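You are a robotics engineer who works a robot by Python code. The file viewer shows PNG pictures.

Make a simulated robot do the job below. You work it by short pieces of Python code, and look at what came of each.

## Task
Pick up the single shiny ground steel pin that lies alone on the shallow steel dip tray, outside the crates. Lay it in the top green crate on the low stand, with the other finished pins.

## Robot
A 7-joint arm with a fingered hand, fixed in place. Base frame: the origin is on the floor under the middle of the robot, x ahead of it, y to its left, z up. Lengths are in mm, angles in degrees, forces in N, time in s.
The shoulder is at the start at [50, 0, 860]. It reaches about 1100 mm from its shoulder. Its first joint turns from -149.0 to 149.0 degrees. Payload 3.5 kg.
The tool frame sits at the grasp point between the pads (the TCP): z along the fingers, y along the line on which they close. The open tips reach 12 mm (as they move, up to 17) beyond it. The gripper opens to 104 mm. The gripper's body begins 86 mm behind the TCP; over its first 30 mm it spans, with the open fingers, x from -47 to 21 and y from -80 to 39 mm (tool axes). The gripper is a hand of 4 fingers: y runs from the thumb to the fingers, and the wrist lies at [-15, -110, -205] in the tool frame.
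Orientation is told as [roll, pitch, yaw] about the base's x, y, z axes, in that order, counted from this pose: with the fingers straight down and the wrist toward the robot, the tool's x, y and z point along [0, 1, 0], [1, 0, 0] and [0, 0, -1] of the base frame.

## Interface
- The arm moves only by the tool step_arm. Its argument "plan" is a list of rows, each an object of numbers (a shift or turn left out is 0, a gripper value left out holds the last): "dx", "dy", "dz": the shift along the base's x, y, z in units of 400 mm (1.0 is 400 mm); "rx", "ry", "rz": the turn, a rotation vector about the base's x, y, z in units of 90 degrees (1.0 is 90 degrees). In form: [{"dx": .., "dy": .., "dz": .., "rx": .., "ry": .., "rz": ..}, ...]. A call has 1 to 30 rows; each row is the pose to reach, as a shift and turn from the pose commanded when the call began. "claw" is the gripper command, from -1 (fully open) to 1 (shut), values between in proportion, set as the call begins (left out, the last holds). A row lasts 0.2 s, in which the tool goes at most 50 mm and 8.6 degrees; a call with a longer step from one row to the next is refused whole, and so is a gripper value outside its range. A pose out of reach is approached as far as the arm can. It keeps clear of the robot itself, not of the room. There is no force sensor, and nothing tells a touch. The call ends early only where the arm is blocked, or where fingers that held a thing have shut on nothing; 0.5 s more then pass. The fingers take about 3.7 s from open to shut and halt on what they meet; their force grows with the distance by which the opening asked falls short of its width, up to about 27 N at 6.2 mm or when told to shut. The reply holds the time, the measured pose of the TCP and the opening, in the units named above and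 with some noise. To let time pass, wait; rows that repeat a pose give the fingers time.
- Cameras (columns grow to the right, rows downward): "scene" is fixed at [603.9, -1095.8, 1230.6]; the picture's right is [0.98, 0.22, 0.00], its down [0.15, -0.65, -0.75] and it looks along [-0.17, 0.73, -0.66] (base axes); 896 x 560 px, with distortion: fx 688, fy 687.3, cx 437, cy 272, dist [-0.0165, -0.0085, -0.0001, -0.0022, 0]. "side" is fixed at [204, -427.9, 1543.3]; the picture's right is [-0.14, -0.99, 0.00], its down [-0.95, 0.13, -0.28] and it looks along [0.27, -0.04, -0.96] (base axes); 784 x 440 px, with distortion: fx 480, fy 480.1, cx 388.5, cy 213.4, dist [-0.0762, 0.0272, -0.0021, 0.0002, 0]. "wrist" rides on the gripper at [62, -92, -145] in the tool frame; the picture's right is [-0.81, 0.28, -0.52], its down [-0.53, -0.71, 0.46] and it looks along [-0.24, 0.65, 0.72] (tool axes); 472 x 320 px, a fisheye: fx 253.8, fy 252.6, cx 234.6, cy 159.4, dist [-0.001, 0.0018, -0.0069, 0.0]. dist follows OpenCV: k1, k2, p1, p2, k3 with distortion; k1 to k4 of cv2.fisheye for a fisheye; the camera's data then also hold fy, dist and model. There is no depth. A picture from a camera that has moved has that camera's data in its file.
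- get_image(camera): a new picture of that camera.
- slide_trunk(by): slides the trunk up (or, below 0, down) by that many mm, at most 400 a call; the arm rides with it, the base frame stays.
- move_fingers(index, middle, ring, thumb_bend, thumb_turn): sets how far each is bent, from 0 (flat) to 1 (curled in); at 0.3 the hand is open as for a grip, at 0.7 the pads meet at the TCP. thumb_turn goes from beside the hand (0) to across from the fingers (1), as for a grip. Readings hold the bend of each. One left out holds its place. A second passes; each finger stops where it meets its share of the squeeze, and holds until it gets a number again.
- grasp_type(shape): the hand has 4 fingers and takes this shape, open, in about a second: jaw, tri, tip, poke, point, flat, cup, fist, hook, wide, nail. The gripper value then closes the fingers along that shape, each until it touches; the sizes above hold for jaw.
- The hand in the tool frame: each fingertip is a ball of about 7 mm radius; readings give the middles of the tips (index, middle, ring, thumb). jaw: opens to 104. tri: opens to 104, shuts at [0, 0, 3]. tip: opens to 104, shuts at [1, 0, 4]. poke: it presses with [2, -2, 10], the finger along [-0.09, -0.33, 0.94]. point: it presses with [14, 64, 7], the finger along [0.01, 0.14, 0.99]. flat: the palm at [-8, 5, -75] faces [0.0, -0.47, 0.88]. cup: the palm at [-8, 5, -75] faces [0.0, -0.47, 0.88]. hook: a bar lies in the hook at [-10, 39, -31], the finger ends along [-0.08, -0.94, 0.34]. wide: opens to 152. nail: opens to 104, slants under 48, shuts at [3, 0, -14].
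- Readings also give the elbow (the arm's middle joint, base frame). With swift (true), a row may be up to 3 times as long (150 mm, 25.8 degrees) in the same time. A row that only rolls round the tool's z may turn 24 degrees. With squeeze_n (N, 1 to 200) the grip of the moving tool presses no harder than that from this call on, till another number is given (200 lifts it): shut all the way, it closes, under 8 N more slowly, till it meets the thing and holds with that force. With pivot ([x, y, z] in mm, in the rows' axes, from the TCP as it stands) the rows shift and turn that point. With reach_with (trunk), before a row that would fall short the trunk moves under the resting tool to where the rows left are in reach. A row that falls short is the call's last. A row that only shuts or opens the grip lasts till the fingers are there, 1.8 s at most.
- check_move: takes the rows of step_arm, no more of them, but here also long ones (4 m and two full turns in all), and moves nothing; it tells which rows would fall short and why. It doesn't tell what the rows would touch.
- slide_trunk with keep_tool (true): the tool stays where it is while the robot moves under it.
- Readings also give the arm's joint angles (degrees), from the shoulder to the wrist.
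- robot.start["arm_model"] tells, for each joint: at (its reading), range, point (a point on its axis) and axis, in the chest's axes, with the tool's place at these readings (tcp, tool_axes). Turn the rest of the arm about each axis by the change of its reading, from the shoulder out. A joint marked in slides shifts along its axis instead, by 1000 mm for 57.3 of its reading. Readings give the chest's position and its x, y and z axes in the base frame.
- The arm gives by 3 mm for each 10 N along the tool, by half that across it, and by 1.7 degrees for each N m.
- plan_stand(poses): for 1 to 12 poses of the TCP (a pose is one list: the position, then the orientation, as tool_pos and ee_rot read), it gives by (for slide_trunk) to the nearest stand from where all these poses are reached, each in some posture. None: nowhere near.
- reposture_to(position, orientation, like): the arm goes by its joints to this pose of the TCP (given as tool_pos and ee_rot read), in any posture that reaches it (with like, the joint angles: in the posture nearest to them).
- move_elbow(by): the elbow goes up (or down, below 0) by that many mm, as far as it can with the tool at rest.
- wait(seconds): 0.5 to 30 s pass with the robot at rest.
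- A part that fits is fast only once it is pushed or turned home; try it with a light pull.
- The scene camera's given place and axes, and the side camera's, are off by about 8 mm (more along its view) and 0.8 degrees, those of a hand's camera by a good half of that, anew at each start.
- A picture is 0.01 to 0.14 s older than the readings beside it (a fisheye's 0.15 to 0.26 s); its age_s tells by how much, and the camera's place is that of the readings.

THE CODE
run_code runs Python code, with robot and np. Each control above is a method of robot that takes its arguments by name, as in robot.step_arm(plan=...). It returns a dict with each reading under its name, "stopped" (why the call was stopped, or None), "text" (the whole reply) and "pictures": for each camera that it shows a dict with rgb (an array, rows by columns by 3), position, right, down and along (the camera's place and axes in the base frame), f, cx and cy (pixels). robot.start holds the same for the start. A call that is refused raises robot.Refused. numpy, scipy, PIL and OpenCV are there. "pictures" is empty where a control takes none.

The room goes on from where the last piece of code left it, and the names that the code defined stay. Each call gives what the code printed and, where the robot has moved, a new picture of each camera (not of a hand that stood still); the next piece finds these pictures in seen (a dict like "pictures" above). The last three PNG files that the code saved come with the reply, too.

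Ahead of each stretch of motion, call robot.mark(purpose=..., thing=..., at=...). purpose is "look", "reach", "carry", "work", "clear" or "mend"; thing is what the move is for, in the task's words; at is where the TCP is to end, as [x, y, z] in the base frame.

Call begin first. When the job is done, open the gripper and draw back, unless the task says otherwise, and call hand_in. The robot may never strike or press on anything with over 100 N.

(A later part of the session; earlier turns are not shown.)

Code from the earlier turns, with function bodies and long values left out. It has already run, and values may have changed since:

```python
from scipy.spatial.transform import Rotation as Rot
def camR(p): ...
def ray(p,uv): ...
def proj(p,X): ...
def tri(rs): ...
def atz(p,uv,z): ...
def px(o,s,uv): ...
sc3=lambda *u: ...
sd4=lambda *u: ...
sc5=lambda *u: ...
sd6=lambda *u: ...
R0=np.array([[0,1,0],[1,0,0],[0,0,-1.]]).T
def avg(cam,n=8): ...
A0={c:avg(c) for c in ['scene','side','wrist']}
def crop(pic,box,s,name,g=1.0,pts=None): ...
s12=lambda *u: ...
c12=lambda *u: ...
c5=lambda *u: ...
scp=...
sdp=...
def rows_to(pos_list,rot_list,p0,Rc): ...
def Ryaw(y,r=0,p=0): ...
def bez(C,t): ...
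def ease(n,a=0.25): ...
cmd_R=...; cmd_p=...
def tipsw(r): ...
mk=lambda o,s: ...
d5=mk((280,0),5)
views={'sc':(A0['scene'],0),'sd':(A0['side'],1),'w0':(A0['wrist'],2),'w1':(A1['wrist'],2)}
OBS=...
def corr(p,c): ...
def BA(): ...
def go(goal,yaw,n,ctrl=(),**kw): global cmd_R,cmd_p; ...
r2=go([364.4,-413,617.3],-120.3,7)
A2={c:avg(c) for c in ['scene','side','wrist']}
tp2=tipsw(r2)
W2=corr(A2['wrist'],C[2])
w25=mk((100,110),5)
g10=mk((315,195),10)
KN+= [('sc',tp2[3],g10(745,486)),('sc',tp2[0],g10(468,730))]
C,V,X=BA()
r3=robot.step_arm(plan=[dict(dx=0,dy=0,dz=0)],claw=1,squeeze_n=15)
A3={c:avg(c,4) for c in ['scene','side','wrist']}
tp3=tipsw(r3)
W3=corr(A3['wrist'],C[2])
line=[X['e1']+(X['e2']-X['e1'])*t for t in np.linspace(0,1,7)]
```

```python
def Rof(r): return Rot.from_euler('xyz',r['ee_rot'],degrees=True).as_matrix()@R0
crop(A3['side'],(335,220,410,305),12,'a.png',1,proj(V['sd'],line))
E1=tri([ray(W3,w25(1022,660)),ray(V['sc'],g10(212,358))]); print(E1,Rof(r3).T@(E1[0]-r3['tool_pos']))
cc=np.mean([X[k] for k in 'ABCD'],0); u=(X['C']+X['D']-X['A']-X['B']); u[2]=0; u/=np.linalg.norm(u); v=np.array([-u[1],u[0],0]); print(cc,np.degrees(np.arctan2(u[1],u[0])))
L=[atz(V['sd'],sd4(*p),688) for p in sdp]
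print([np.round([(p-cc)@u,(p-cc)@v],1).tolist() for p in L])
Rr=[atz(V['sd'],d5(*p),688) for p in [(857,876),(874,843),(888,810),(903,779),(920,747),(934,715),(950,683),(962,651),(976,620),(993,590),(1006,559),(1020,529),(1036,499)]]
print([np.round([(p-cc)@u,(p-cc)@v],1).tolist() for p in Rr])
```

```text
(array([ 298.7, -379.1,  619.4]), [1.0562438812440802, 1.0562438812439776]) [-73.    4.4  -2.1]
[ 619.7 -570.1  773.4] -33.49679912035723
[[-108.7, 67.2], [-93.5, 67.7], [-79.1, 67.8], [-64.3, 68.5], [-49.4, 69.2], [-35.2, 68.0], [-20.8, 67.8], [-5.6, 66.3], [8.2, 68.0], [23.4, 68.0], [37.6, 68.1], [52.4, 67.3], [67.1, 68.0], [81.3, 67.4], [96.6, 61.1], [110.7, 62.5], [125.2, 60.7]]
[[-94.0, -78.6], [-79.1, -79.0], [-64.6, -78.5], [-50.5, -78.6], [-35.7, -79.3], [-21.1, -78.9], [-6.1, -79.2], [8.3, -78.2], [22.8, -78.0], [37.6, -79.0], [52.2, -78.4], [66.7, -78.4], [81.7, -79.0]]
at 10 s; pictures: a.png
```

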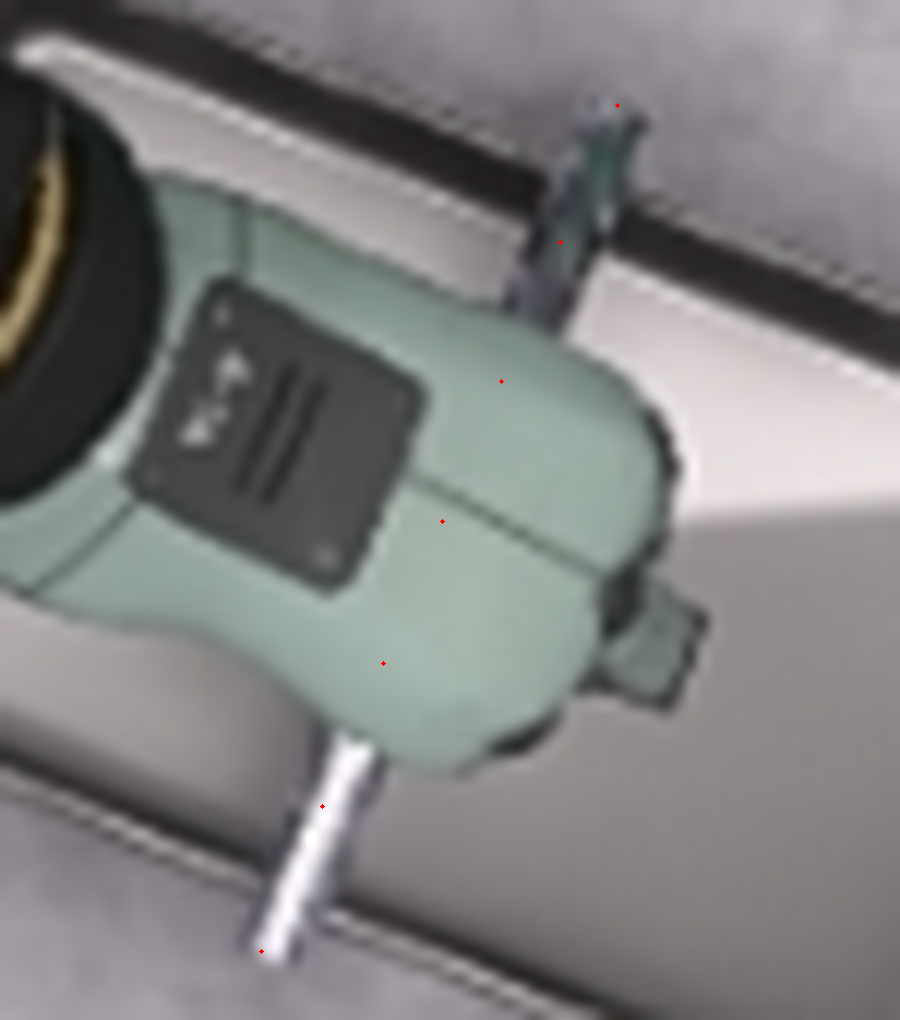

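```python
tgt=cc+14*u-2*v; goal=np.array([tgt[0],tgt[1],800.]); ctrl=[[364,-413,760],[364,-413,900],[tgt[0]-20,tgt[1]+13,860]]
n=26; ts=ease(n); pl=[bez([cmd_p,*ctrl,goal],t) for t in ts]
sm=lambda x:(lambda y:y*y*(3-2*y))(np.clip(x,0,1))
yw=[-120.3+86.8*sm((t-0.05)/0.95) for t in ts]; rl=[Ryaw(y) for y in yw]
def clear(p):
    q=np.array([abs((p-cc)@u)-150,abs((p-cc)@v)-100,p[2]-774]); return np.linalg.norm(np.maximum(q,0))
print([round(min(clear(p+R@np.array(k)) for k in [(76,0,6),(-76,0,6),(0,20,11),(0,-20,11),(62,-92,-125)])) for p,R in zip(pl,rl)])
print(np.linalg.norm(np.diff([cmd_p]+pl,axis=0),axis=1),max(np.diff(yw)))
rows=rows_to(pl,rl,cmd_p,cmd_R); c=robot.check_move(plan=rows); print(c['text'])
if 'every row' in c['text']:
    robot.mark(purpose='carry',thing='steel pin to the top green crate',at=[float(tgt[0]),float(tgt[1]),700])
    r4=robot.step_arm(plan=rows); print(r4['stopped'],r4['text']); cmd_p=goal; cmd_R=rl[-1]
    A4={c:avg(c) for c in ['scene','side','wrist']}
    tp4=tipsw(r4); W4=corr(A4['wrist'],C[2]); ends=np.array(r4['tool_pos'])+np.array([[75,2,-1],[-75,2,-1]])@Rof(r4).T
    crop(A4['scene'],(480,170,680,330),6,'a.png',0.7,proj(V['sc'],np.r_[tp4,ends]))
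    crop(A4['wrist'],(0,0,400,320),3,'b.png',0.7,proj(W4,np.r_[tp4,ends,L,Rr,[X[k] for k in 'ABCD']]))
    crop(A4['side'],(370,50,500,180),8,'c.png',0.7,proj(V['sd'],np.r_[tp4,ends]))
```

```text
[74, 74, 74, 73, 73, 71, 67, 62, 54, 45, 41, 44, 51, 57, 60, 62, 61, 58, 53, 45, 37, 29, 23, 19, 16, 15]
[ 2.2  6.7 11.2 15.5 19.7 23.4 26.5 25.3 24.2 23.4 23.2 23.6 24.4 25.4
 26.5 27.4 27.9 27.7 26.7 24.7 18.6 13.3  9.   5.7  3.2  1. ] 7.007707392723518
every row is in reach
fingertips at the last pose, as now bent (base frame): [[645.0, -579.0, 797.0], [635.0, -594.0, 797.0], [611.0, -597.0, 866.0], [622.0, -575.0, 798.0]]
None time_s: 15.7
tool_pos: [629.6, -580.5, 801.6]
ee_rot: [0.1, 0.0, -33.5]
opening: 5.8
shape: tri
bend: [0.68, 0.67, 1.0, 0.69, 1.0]
fingertips: [[9.1, 10.0, 2.9], [-9.0, 10.2, 3.8], [-26.0, -4.6, -66.0], [-0.4, -9.4, 3.1]]
joint angles: [47.9, 101.6, 9.1, 9.9, 9.5, -65.8, -15.6]
elbow: [463.7, -458.8, 987.9]
joints allow a turn about the tool's z of: [120.0, -60.0]
trunk travel left (down, up): [-345.0, 365.0]
chest position: [-0.2, -0.4, 859.8]
chest axes: [[1.0, 0.0, 0.0003], [0.0, 1.0, 0.0005], [-0.0003, -0.0005, 1.0]]
at 16 s; pictures: scene, wrist, side, a.png, b.png, c.png
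```

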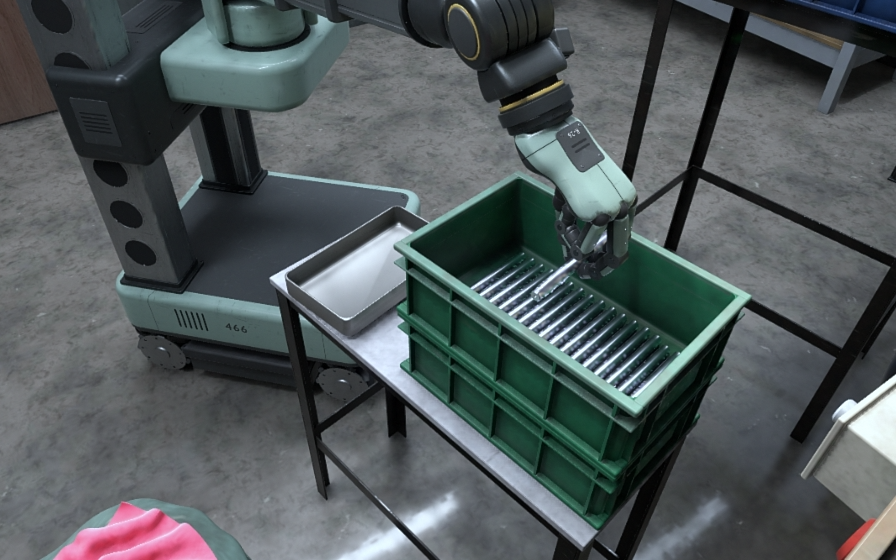

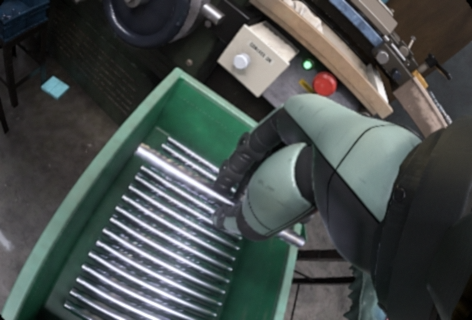

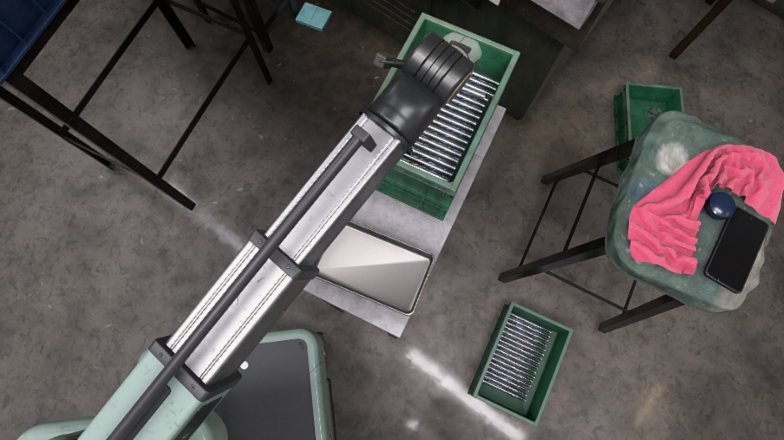

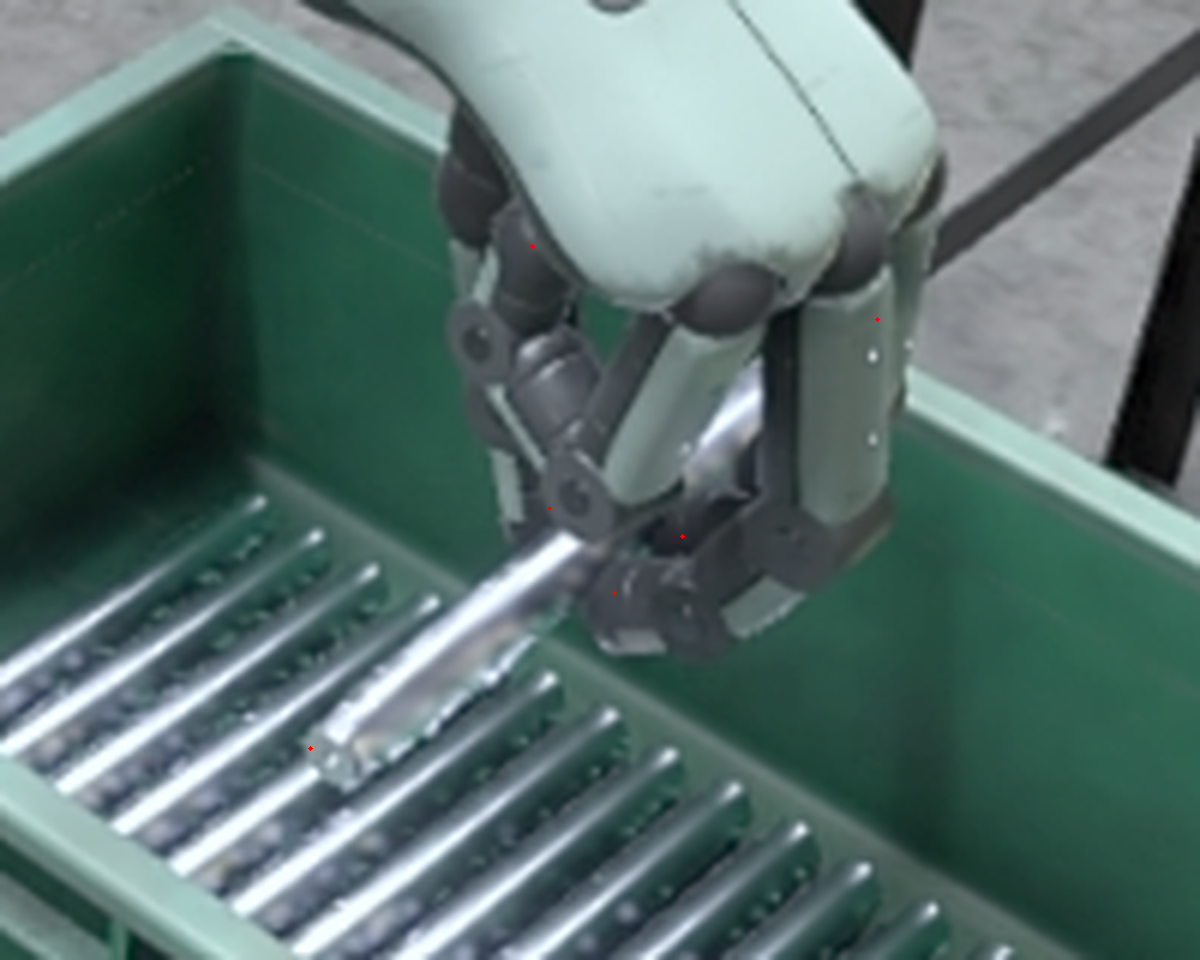

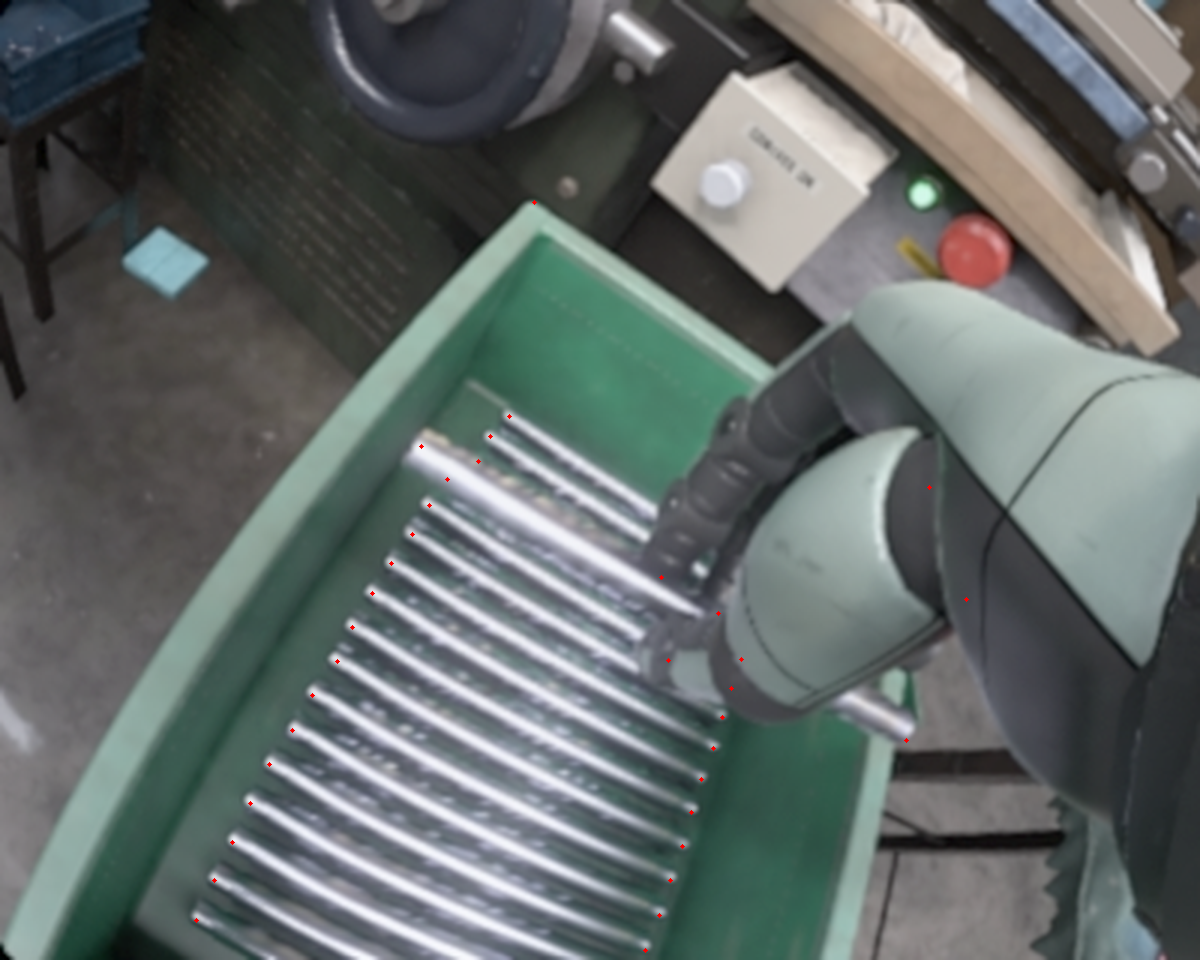

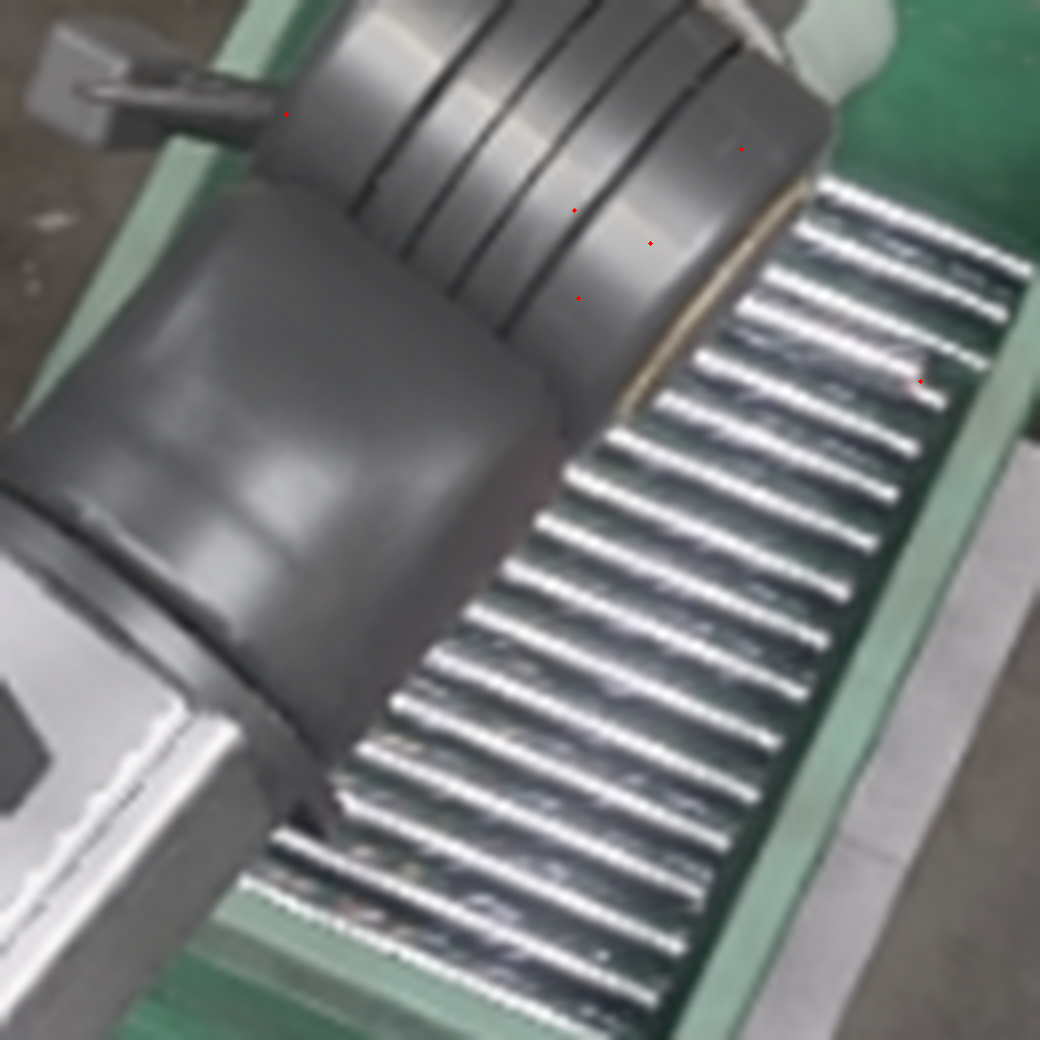

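```python
k6=mk((480,170),6); w43=mk((0,0),3); s8=mk((370,50),8)
Em=tri([ray(V['sc'],k6(335,762)),ray(W4,w43(908,730)),ray(V['sd'],s8(918,368))]); p4=np.array(r4['tool_pos']); R4=Rof(r4)
print(Em,R4.T@(Em[0]-p4))
o,d=ray(W4,w43(416,447))
for s in (160,165,170,175,180): q=o+s*d; print(s,R4.T@(q-p4),np.linalg.norm(q-Em[0]))
wl=[(197,915),(215,877),(233,838),(250,799),(270,762),(293,727),(313,690),(336,658),(352,624),(372,590),(391,560),(411,531),(428,502)]
for i in range(0,13):
    q,e=tri([ray(V['sc'],c5(*scp[i])),ray(V['sd'],sd4(*sdp[i])),ray(W4,w43(*wl[i]))]); print(i,np.array([(q-cc)@u,(q-cc)@v,q[2]]),np.array(e))
crop(A4['wrist'],(100,110,320,290),5,'b.png',0.8)
crop(A4['wrist'],(50,190,180,320),8,'a.png',0.55)
crop(A0['scene'],(560,275,650,350),12,'c.png',0.6)
```

```text
(array([ 593.2, -645.4,  802.1]), [0.7893023412994803, 1.0492724722207794, 0.9178236692976791]) [-74.1   5.5  -0.6]
160 [ 74.5  -7.  -14.1] 149.81319078976082
165 [75.  -4.4 -9.9] 149.74828886345014
170 [75.4 -1.8 -5.6] 149.8502849528601
175 [75.9  0.8 -1.4] 150.11883886899557
180 [76.4  3.4  2.8] 150.553059305673
0 [-107.3   68.2  687.2] [1.6 1.3 0.5]
1 [-92.3  68.4 687.3] [1.6 1.  0.7]
2 [-77.7  68.7 687.2] [1.5 1.2 0.5]
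3 [-63.2  69.4 687.5] [1.2 1.1 0.2]
4 [-48.3  69.8 687.2] [1.4 0.8 0.7]
5 [-33.7  68.7 686.9] [1.5 1.  0.6]
6 [-19.1  68.8 687.1] [1.4 1.3 0.4]
7 [ -4.4  67.4 687.6] [1.7 1.3 0.4]
8 [  9.6  68.9 687.2] [1.5 1.1 0.5]
9 [ 24.8  69.  687.2] [1.3 1.1 0.3]
10 [ 39.   68.9 687.2] [1.3 1.  0.3]
11 [ 53.7  68.4 687.5] [1.6 1.3 0.3]
12 [ 68.7  69.1 687.1] [1.6 1.2 0.4]
at 16 s; pictures: b.png, a.png, c.png
```

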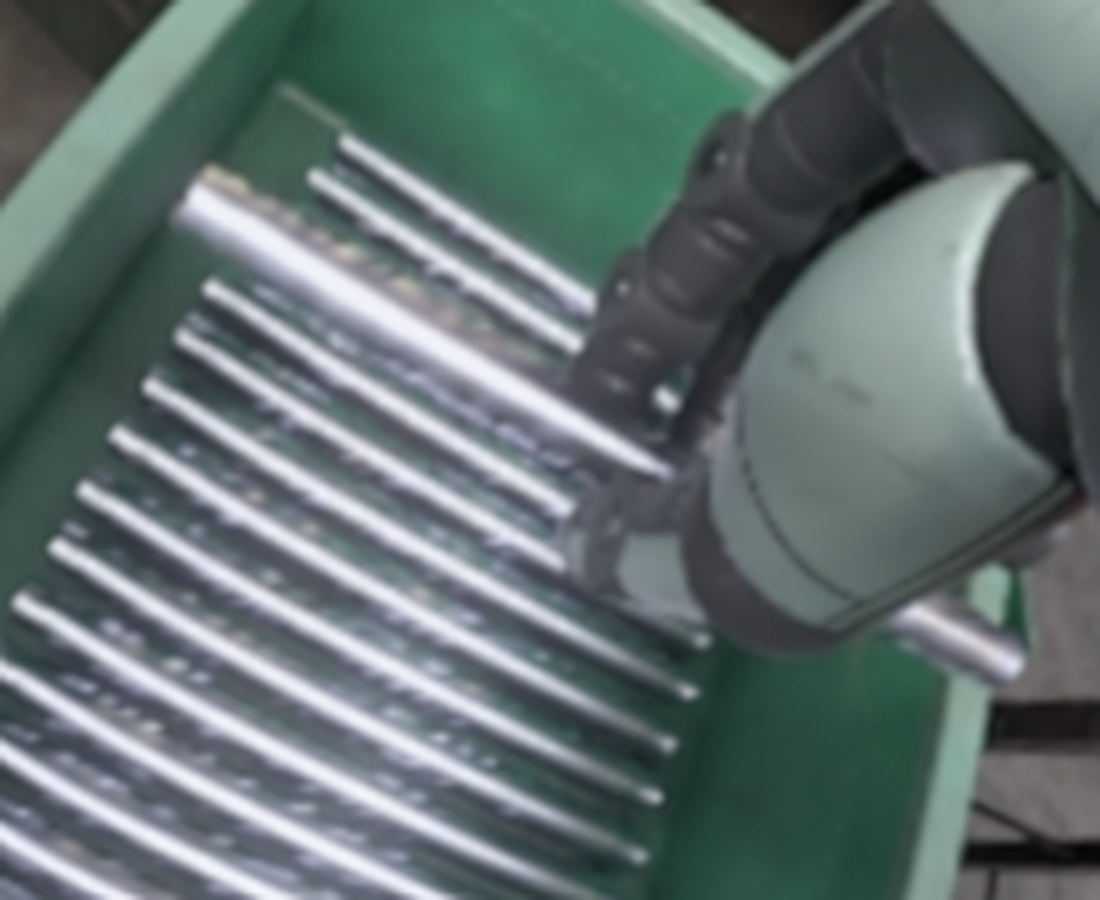

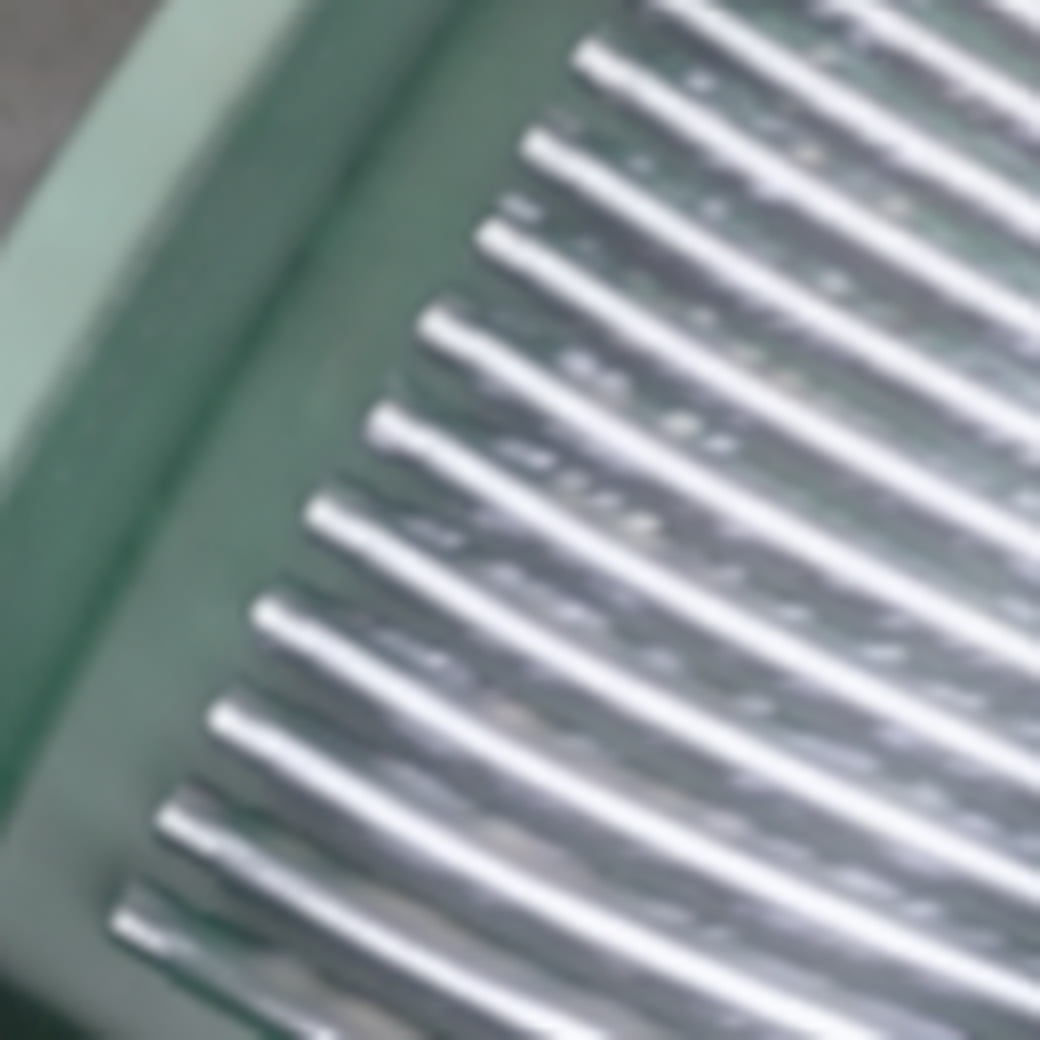

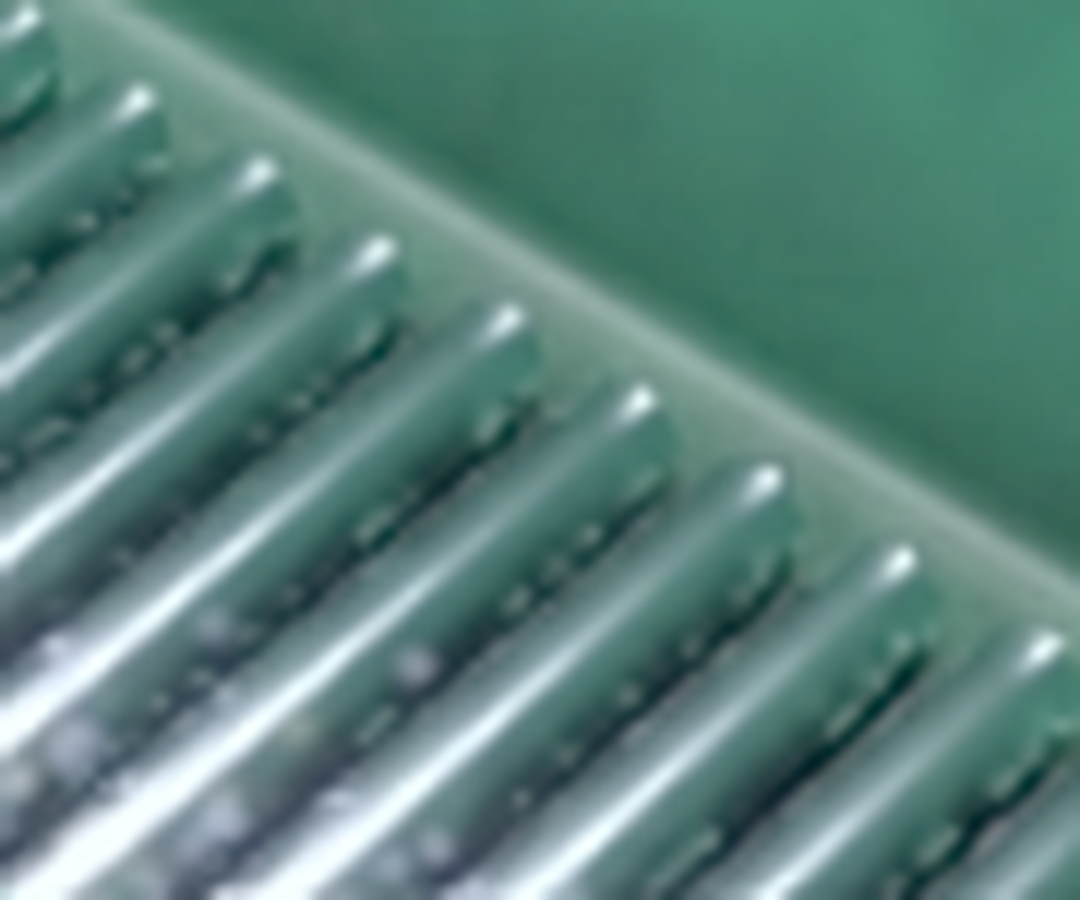

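```python
def attx(p,uv,r,x):
    o,d=ray(p,uv); R=Rof(r); o=R.T@(o-r['tool_pos']); d=R.T@d; return o+d*(x-o[0])/d[0]
print('DIP',attx(V['sc'],k6(688,622),r4,-17),'nail',attx(V['sc'],k6(600,648),r4,-14),'PIP',attx(V['sc'],k6(785,548),r4,-18))
tgt=cc+16.4*u-4.5*v
off=p4-cmd_p; print(tgt,off)
robot.mark(purpose='carry',thing='steel pin onto the finished pins in the top green crate',at=[float(tgt[0]),float(tgt[1]),701])
r5=go([tgt[0]-0.5*off[0],tgt[1]-0.5*off[1],703],-34.8,10)
A5={c:avg(c) for c in ['scene','side','wrist']}
tp5=tipsw(r5); W5=corr(A5['wrist'],C[2]); p5=np.array(r5['tool_pos']); print((p5-cc)@u,(p5-cc)@v)
crop(A5['scene'],(500,240,660,380),7,'a.png',0.7,proj(V['sc'],tp5))
crop(A5['wrist'],(70,90,330,300),5,'b.png',0.7,proj(W5,np.r_[tp5,L,Rr]))
crop(A5['side'],(400,70,500,170),10,'c.png',0.7)
```

```text
DIP [-17.   28.3  -7. ] nail [-14.   12.4  10.9] PIP [-18.   41.9 -31.3]
[ 630.9 -582.9  773.4] [-0.7 -1.1  1.6]
None time_s: 18.2
tool_pos: [629.4, -584.3, 702.5]
ee_rot: [0.1, 0.0, -34.9]
opening: 5.3
shape: tri
bend: [0.67, 0.68, 1.0, 0.7, 1.0]
fingertips: [[8.9, 10.4, 2.9], [-9.0, 10.2, 3.8], [-26.0, -4.6, -66.0], [1.1, -8.6, 2.7]]
joint angles: [48.0, 94.0, 8.8, 9.5, 9.3, -58.1, -15.4]
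elbow: [460.7, -460.1, 901.2]
joints allow a turn about the tool's z of: [130.0, -90.0]
trunk travel left (down, up): [-345.0, 365.0]
chest position: [-0.2, -0.4, 859.8]
chest axes: [[1.0, 0.0, 0.0003], [0.0, 1.0, 0.0005], [-0.0003, -0.0005, 1.0]]
15.954725630307301 -6.526356843142383
at 18 s; pictures: scene, wrist, side, a.png, b.png, c.png
```

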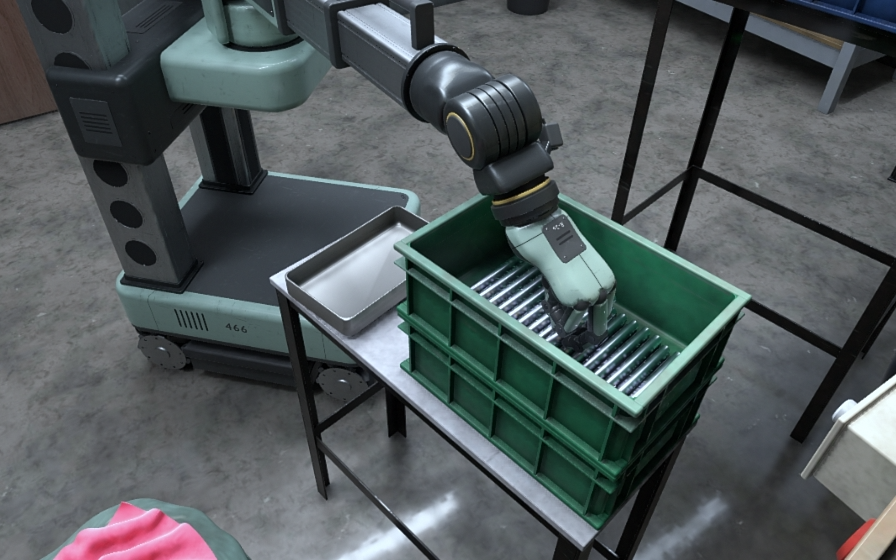

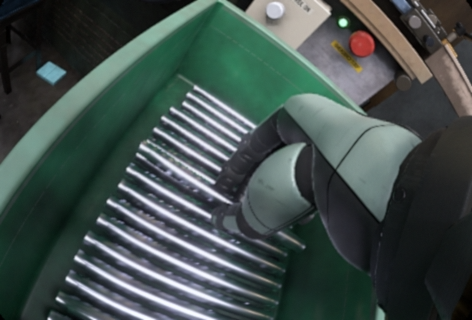

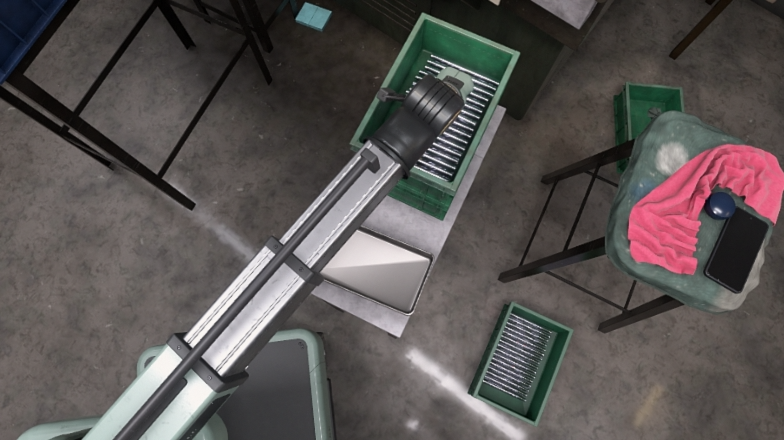

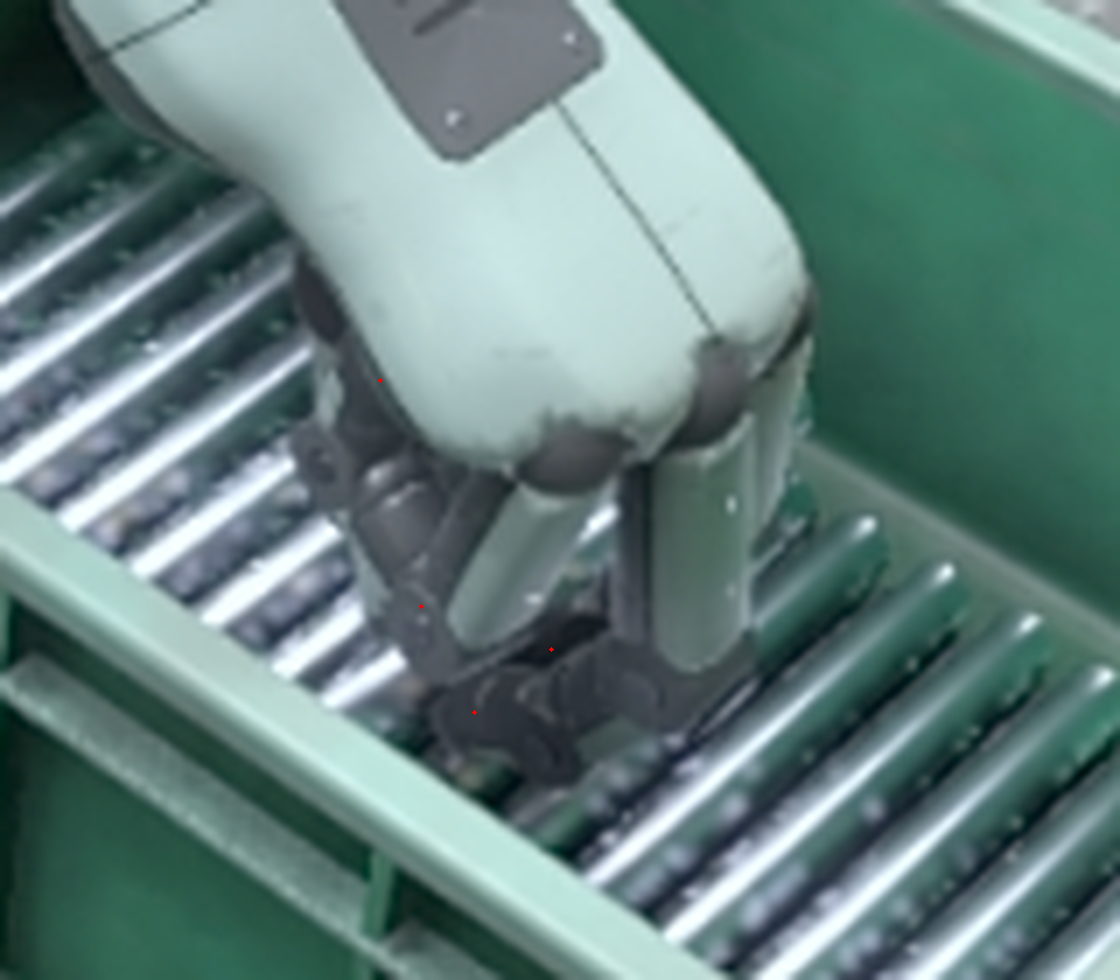

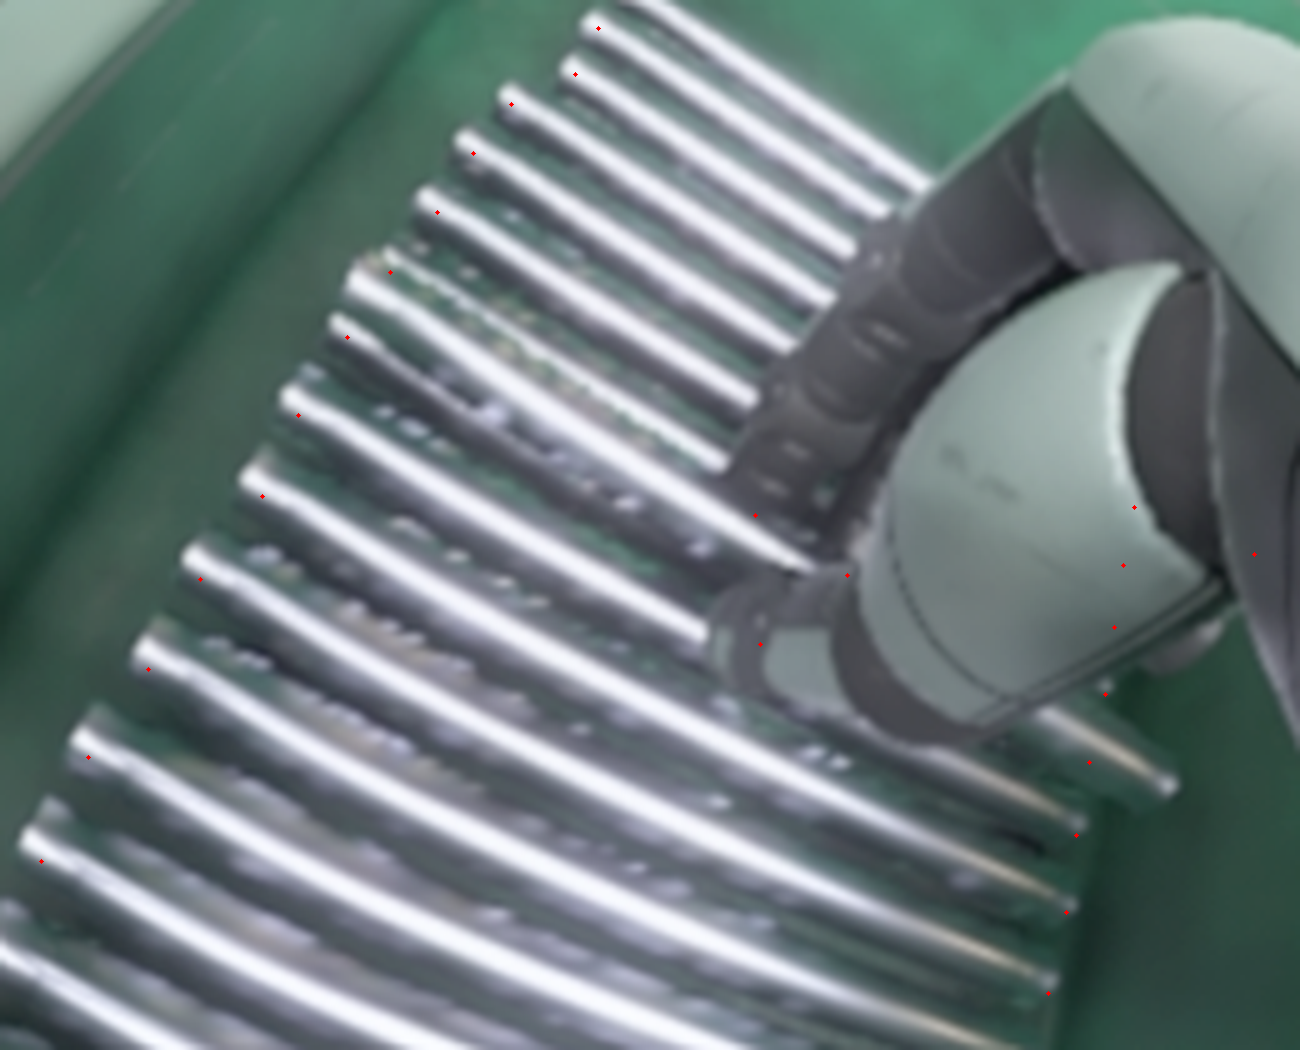

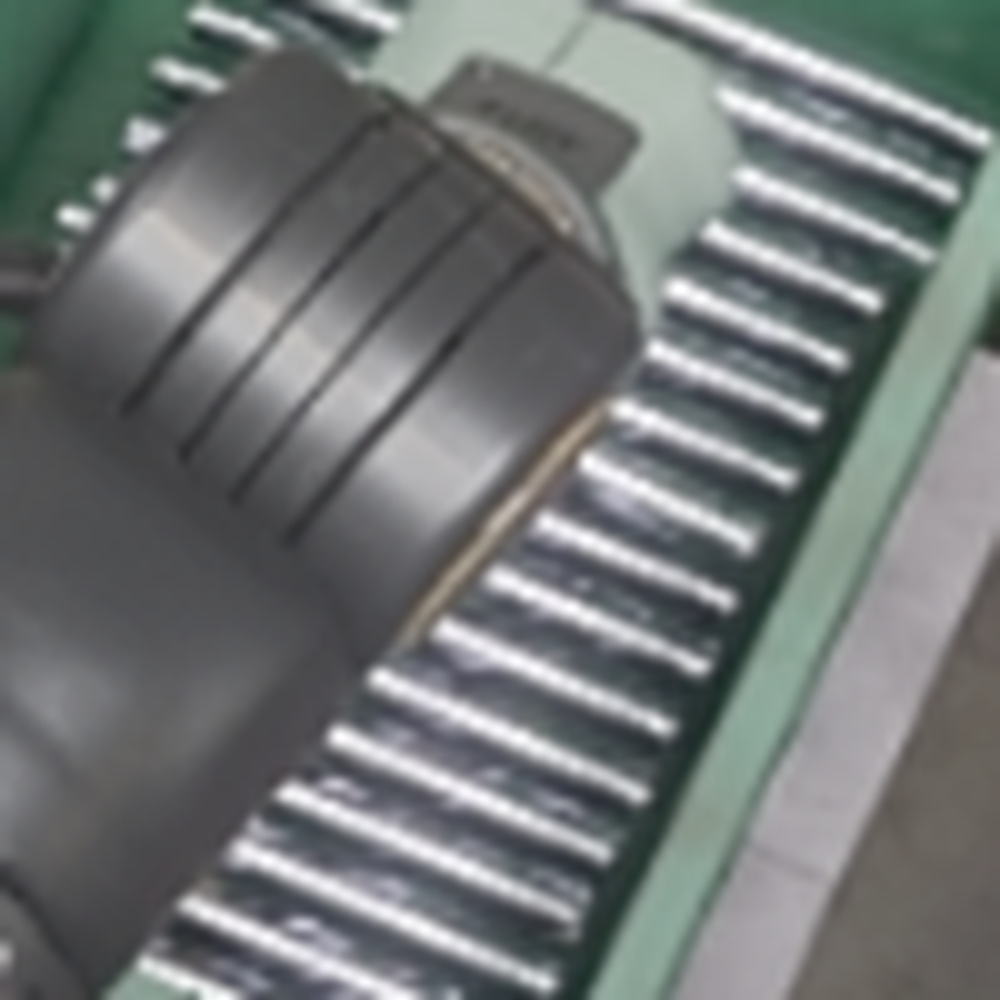

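```python
w55=mk((70,90),5); s10=mk((400,70),10)
uv=lambda q:np.array([(q-cc)@u,(q-cc)@v,q[2]])
for p in [(424,198),(338,322),(290,398),(250,478),(190,558),(1080,822),(1070,905),(1050,982)]: print('layer',uv(atz(W5,w55(*p),687.3)))
for z in (706,708.5,711):
    print('held',uv(atz(W5,w55(355,280),z)),uv(atz(W5,w55(1168,785),z)),uv(atz(V['sd'],s10(748,547),z)),uv(atz(V['sd'],s10(135,135),z)))
for i,p in [(8,(290,398)),(7,(250,478)),(6,(190,558)),(5,(143,651)),(4,(79,741))]:
    q,e=tri([ray(V['sc'],c5(*scp[i])),ray(W5,w55(*p)),ray(W4,w43(*wl[i]))]); print(i,uv(q),np.array(e))
```

```text
layer [ 53.9  70.4 687.3]
layer [ 25.3  70.6 687.3]
layer [ 10.1  70.4 687.3]
layer [ -3.9  69.1 687.3]
layer [-18.7  70.5 687.3]
layer [ 11.3 -79.  687.3]
layer [ -4.3 -80.4 687.3]
layer [-18.9 -79.5 687.3]
held [ 21.3  70.3 706. ] [ 15.4 -81.5 706. ] [ 11.8 -78.4 706. ] [ 41.2  63.7 706. ]
held [ 19.7  70.  708.5] [ 13.9 -79.2 708.5] [ 10.4 -78.5 708.5] [ 39.8  63.2 708.5]
held [ 18.1  69.8 711. ] [ 12.4 -76.9 711. ] [  9.1 -78.6 711. ] [ 38.4  62.6 711. ]
8 [  9.9  69.6 687.6] [0.7 0.8 1.3]
7 [ -4.1  68.3 687.8] [0.8 0.7 1.4]
6 [-18.7  69.6 687.5] [0.4 0.9 1.2]
5 [-33.3  69.1 687.5] [0.8 0.5 1.2]
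4 [-48.1  70.4 687.4] [0.8 0.8 1.4]
at 18 s; pictures: none, as the robot has not moved
```

```python
g=cmd_p+1.2*u+1.0*v+[0,0,-2.2]
robot.mark(purpose='carry',thing='steel pin onto the finished pins in the top green crate',at=g.tolist())
r6=go(g,-32.9,2)
robot.mark(purpose='clear',thing='steel pin in the top green crate',at=g.tolist())
r7=robot.step_arm(plan=[dict(dx=0,dy=0,dz=0)],claw=0.52); print(r7['stopped'],r7['text'])
A7={c:avg(c,4) for c in ['scene','side','wrist']}
crop(A7['scene'],(500,240,660,380),7,'a.png',0.7)
crop(A7['wrist'],(70,90,330,300),5,'b.png',0.7)
crop(A7['side'],(400,70,500,170),10,'c.png',0.7)
```

```text
None time_s: 19.2
tool_pos: [632.2, -583.7, 702.1]
ee_rot: [0.1, 0.0, -33.1]
opening: 5.8
shape: tri
bend: [0.68, 0.68, 1.0, 0.7, 1.0]
fingertips: [[8.9, 10.4, 2.9], [-8.5, 11.3, 2.9], [-26.0, -4.6, -66.0], [0.5, -9.4, 2.9]]
joint angles: [48.1, 93.8, 8.8, 9.6, 10.6, -58.2, -17.6]
elbow: [463.4, -461.2, 901.5]
joints allow a turn about the tool's z of: [130.0, -90.0]
trunk travel left (down, up): [-345.0, 365.0]
chest position: [-0.3, -0.4, 859.8]
chest axes: [[1.0, 0.0, 0.0005], [0.0, 1.0, 0.0004], [-0.0005, -0.0004, 1.0]]
None time_s: 20.8
tool_pos: [631.4, -581.8, 702.3]
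ee_rot: [0.2, 0.0, -33.1]
opening: 27.1
shape: tri
bend: [0.6, 0.6, 0.95, 0.59, 1.0]
fingertips: [[7.9, 19.6, 4.1], [-8.9, 19.9, 3.8], [-25.1, -7.5, -55.4], [0.3, -20.5, 2.6]]
joint angles: [48.1, 93.8, 8.8, 9.6, 10.7, -58.3, -17.6]
elbow: [463.4, -461.2, 901.5]
joints allow a turn about the tool's z of: [130.0, -90.0]
trunk travel left (down, up): [-345.0, 365.0]
chest position: [-0.3, -0.3, 859.8]
chest axes: [[1.0, 0.0, 0.0005], [0.0, 1.0, 0.0003], [-0.0005, -0.0003, 1.0]]
at 22 s; pictures: scene, wrist, side, a.png, b.png, c.png
```

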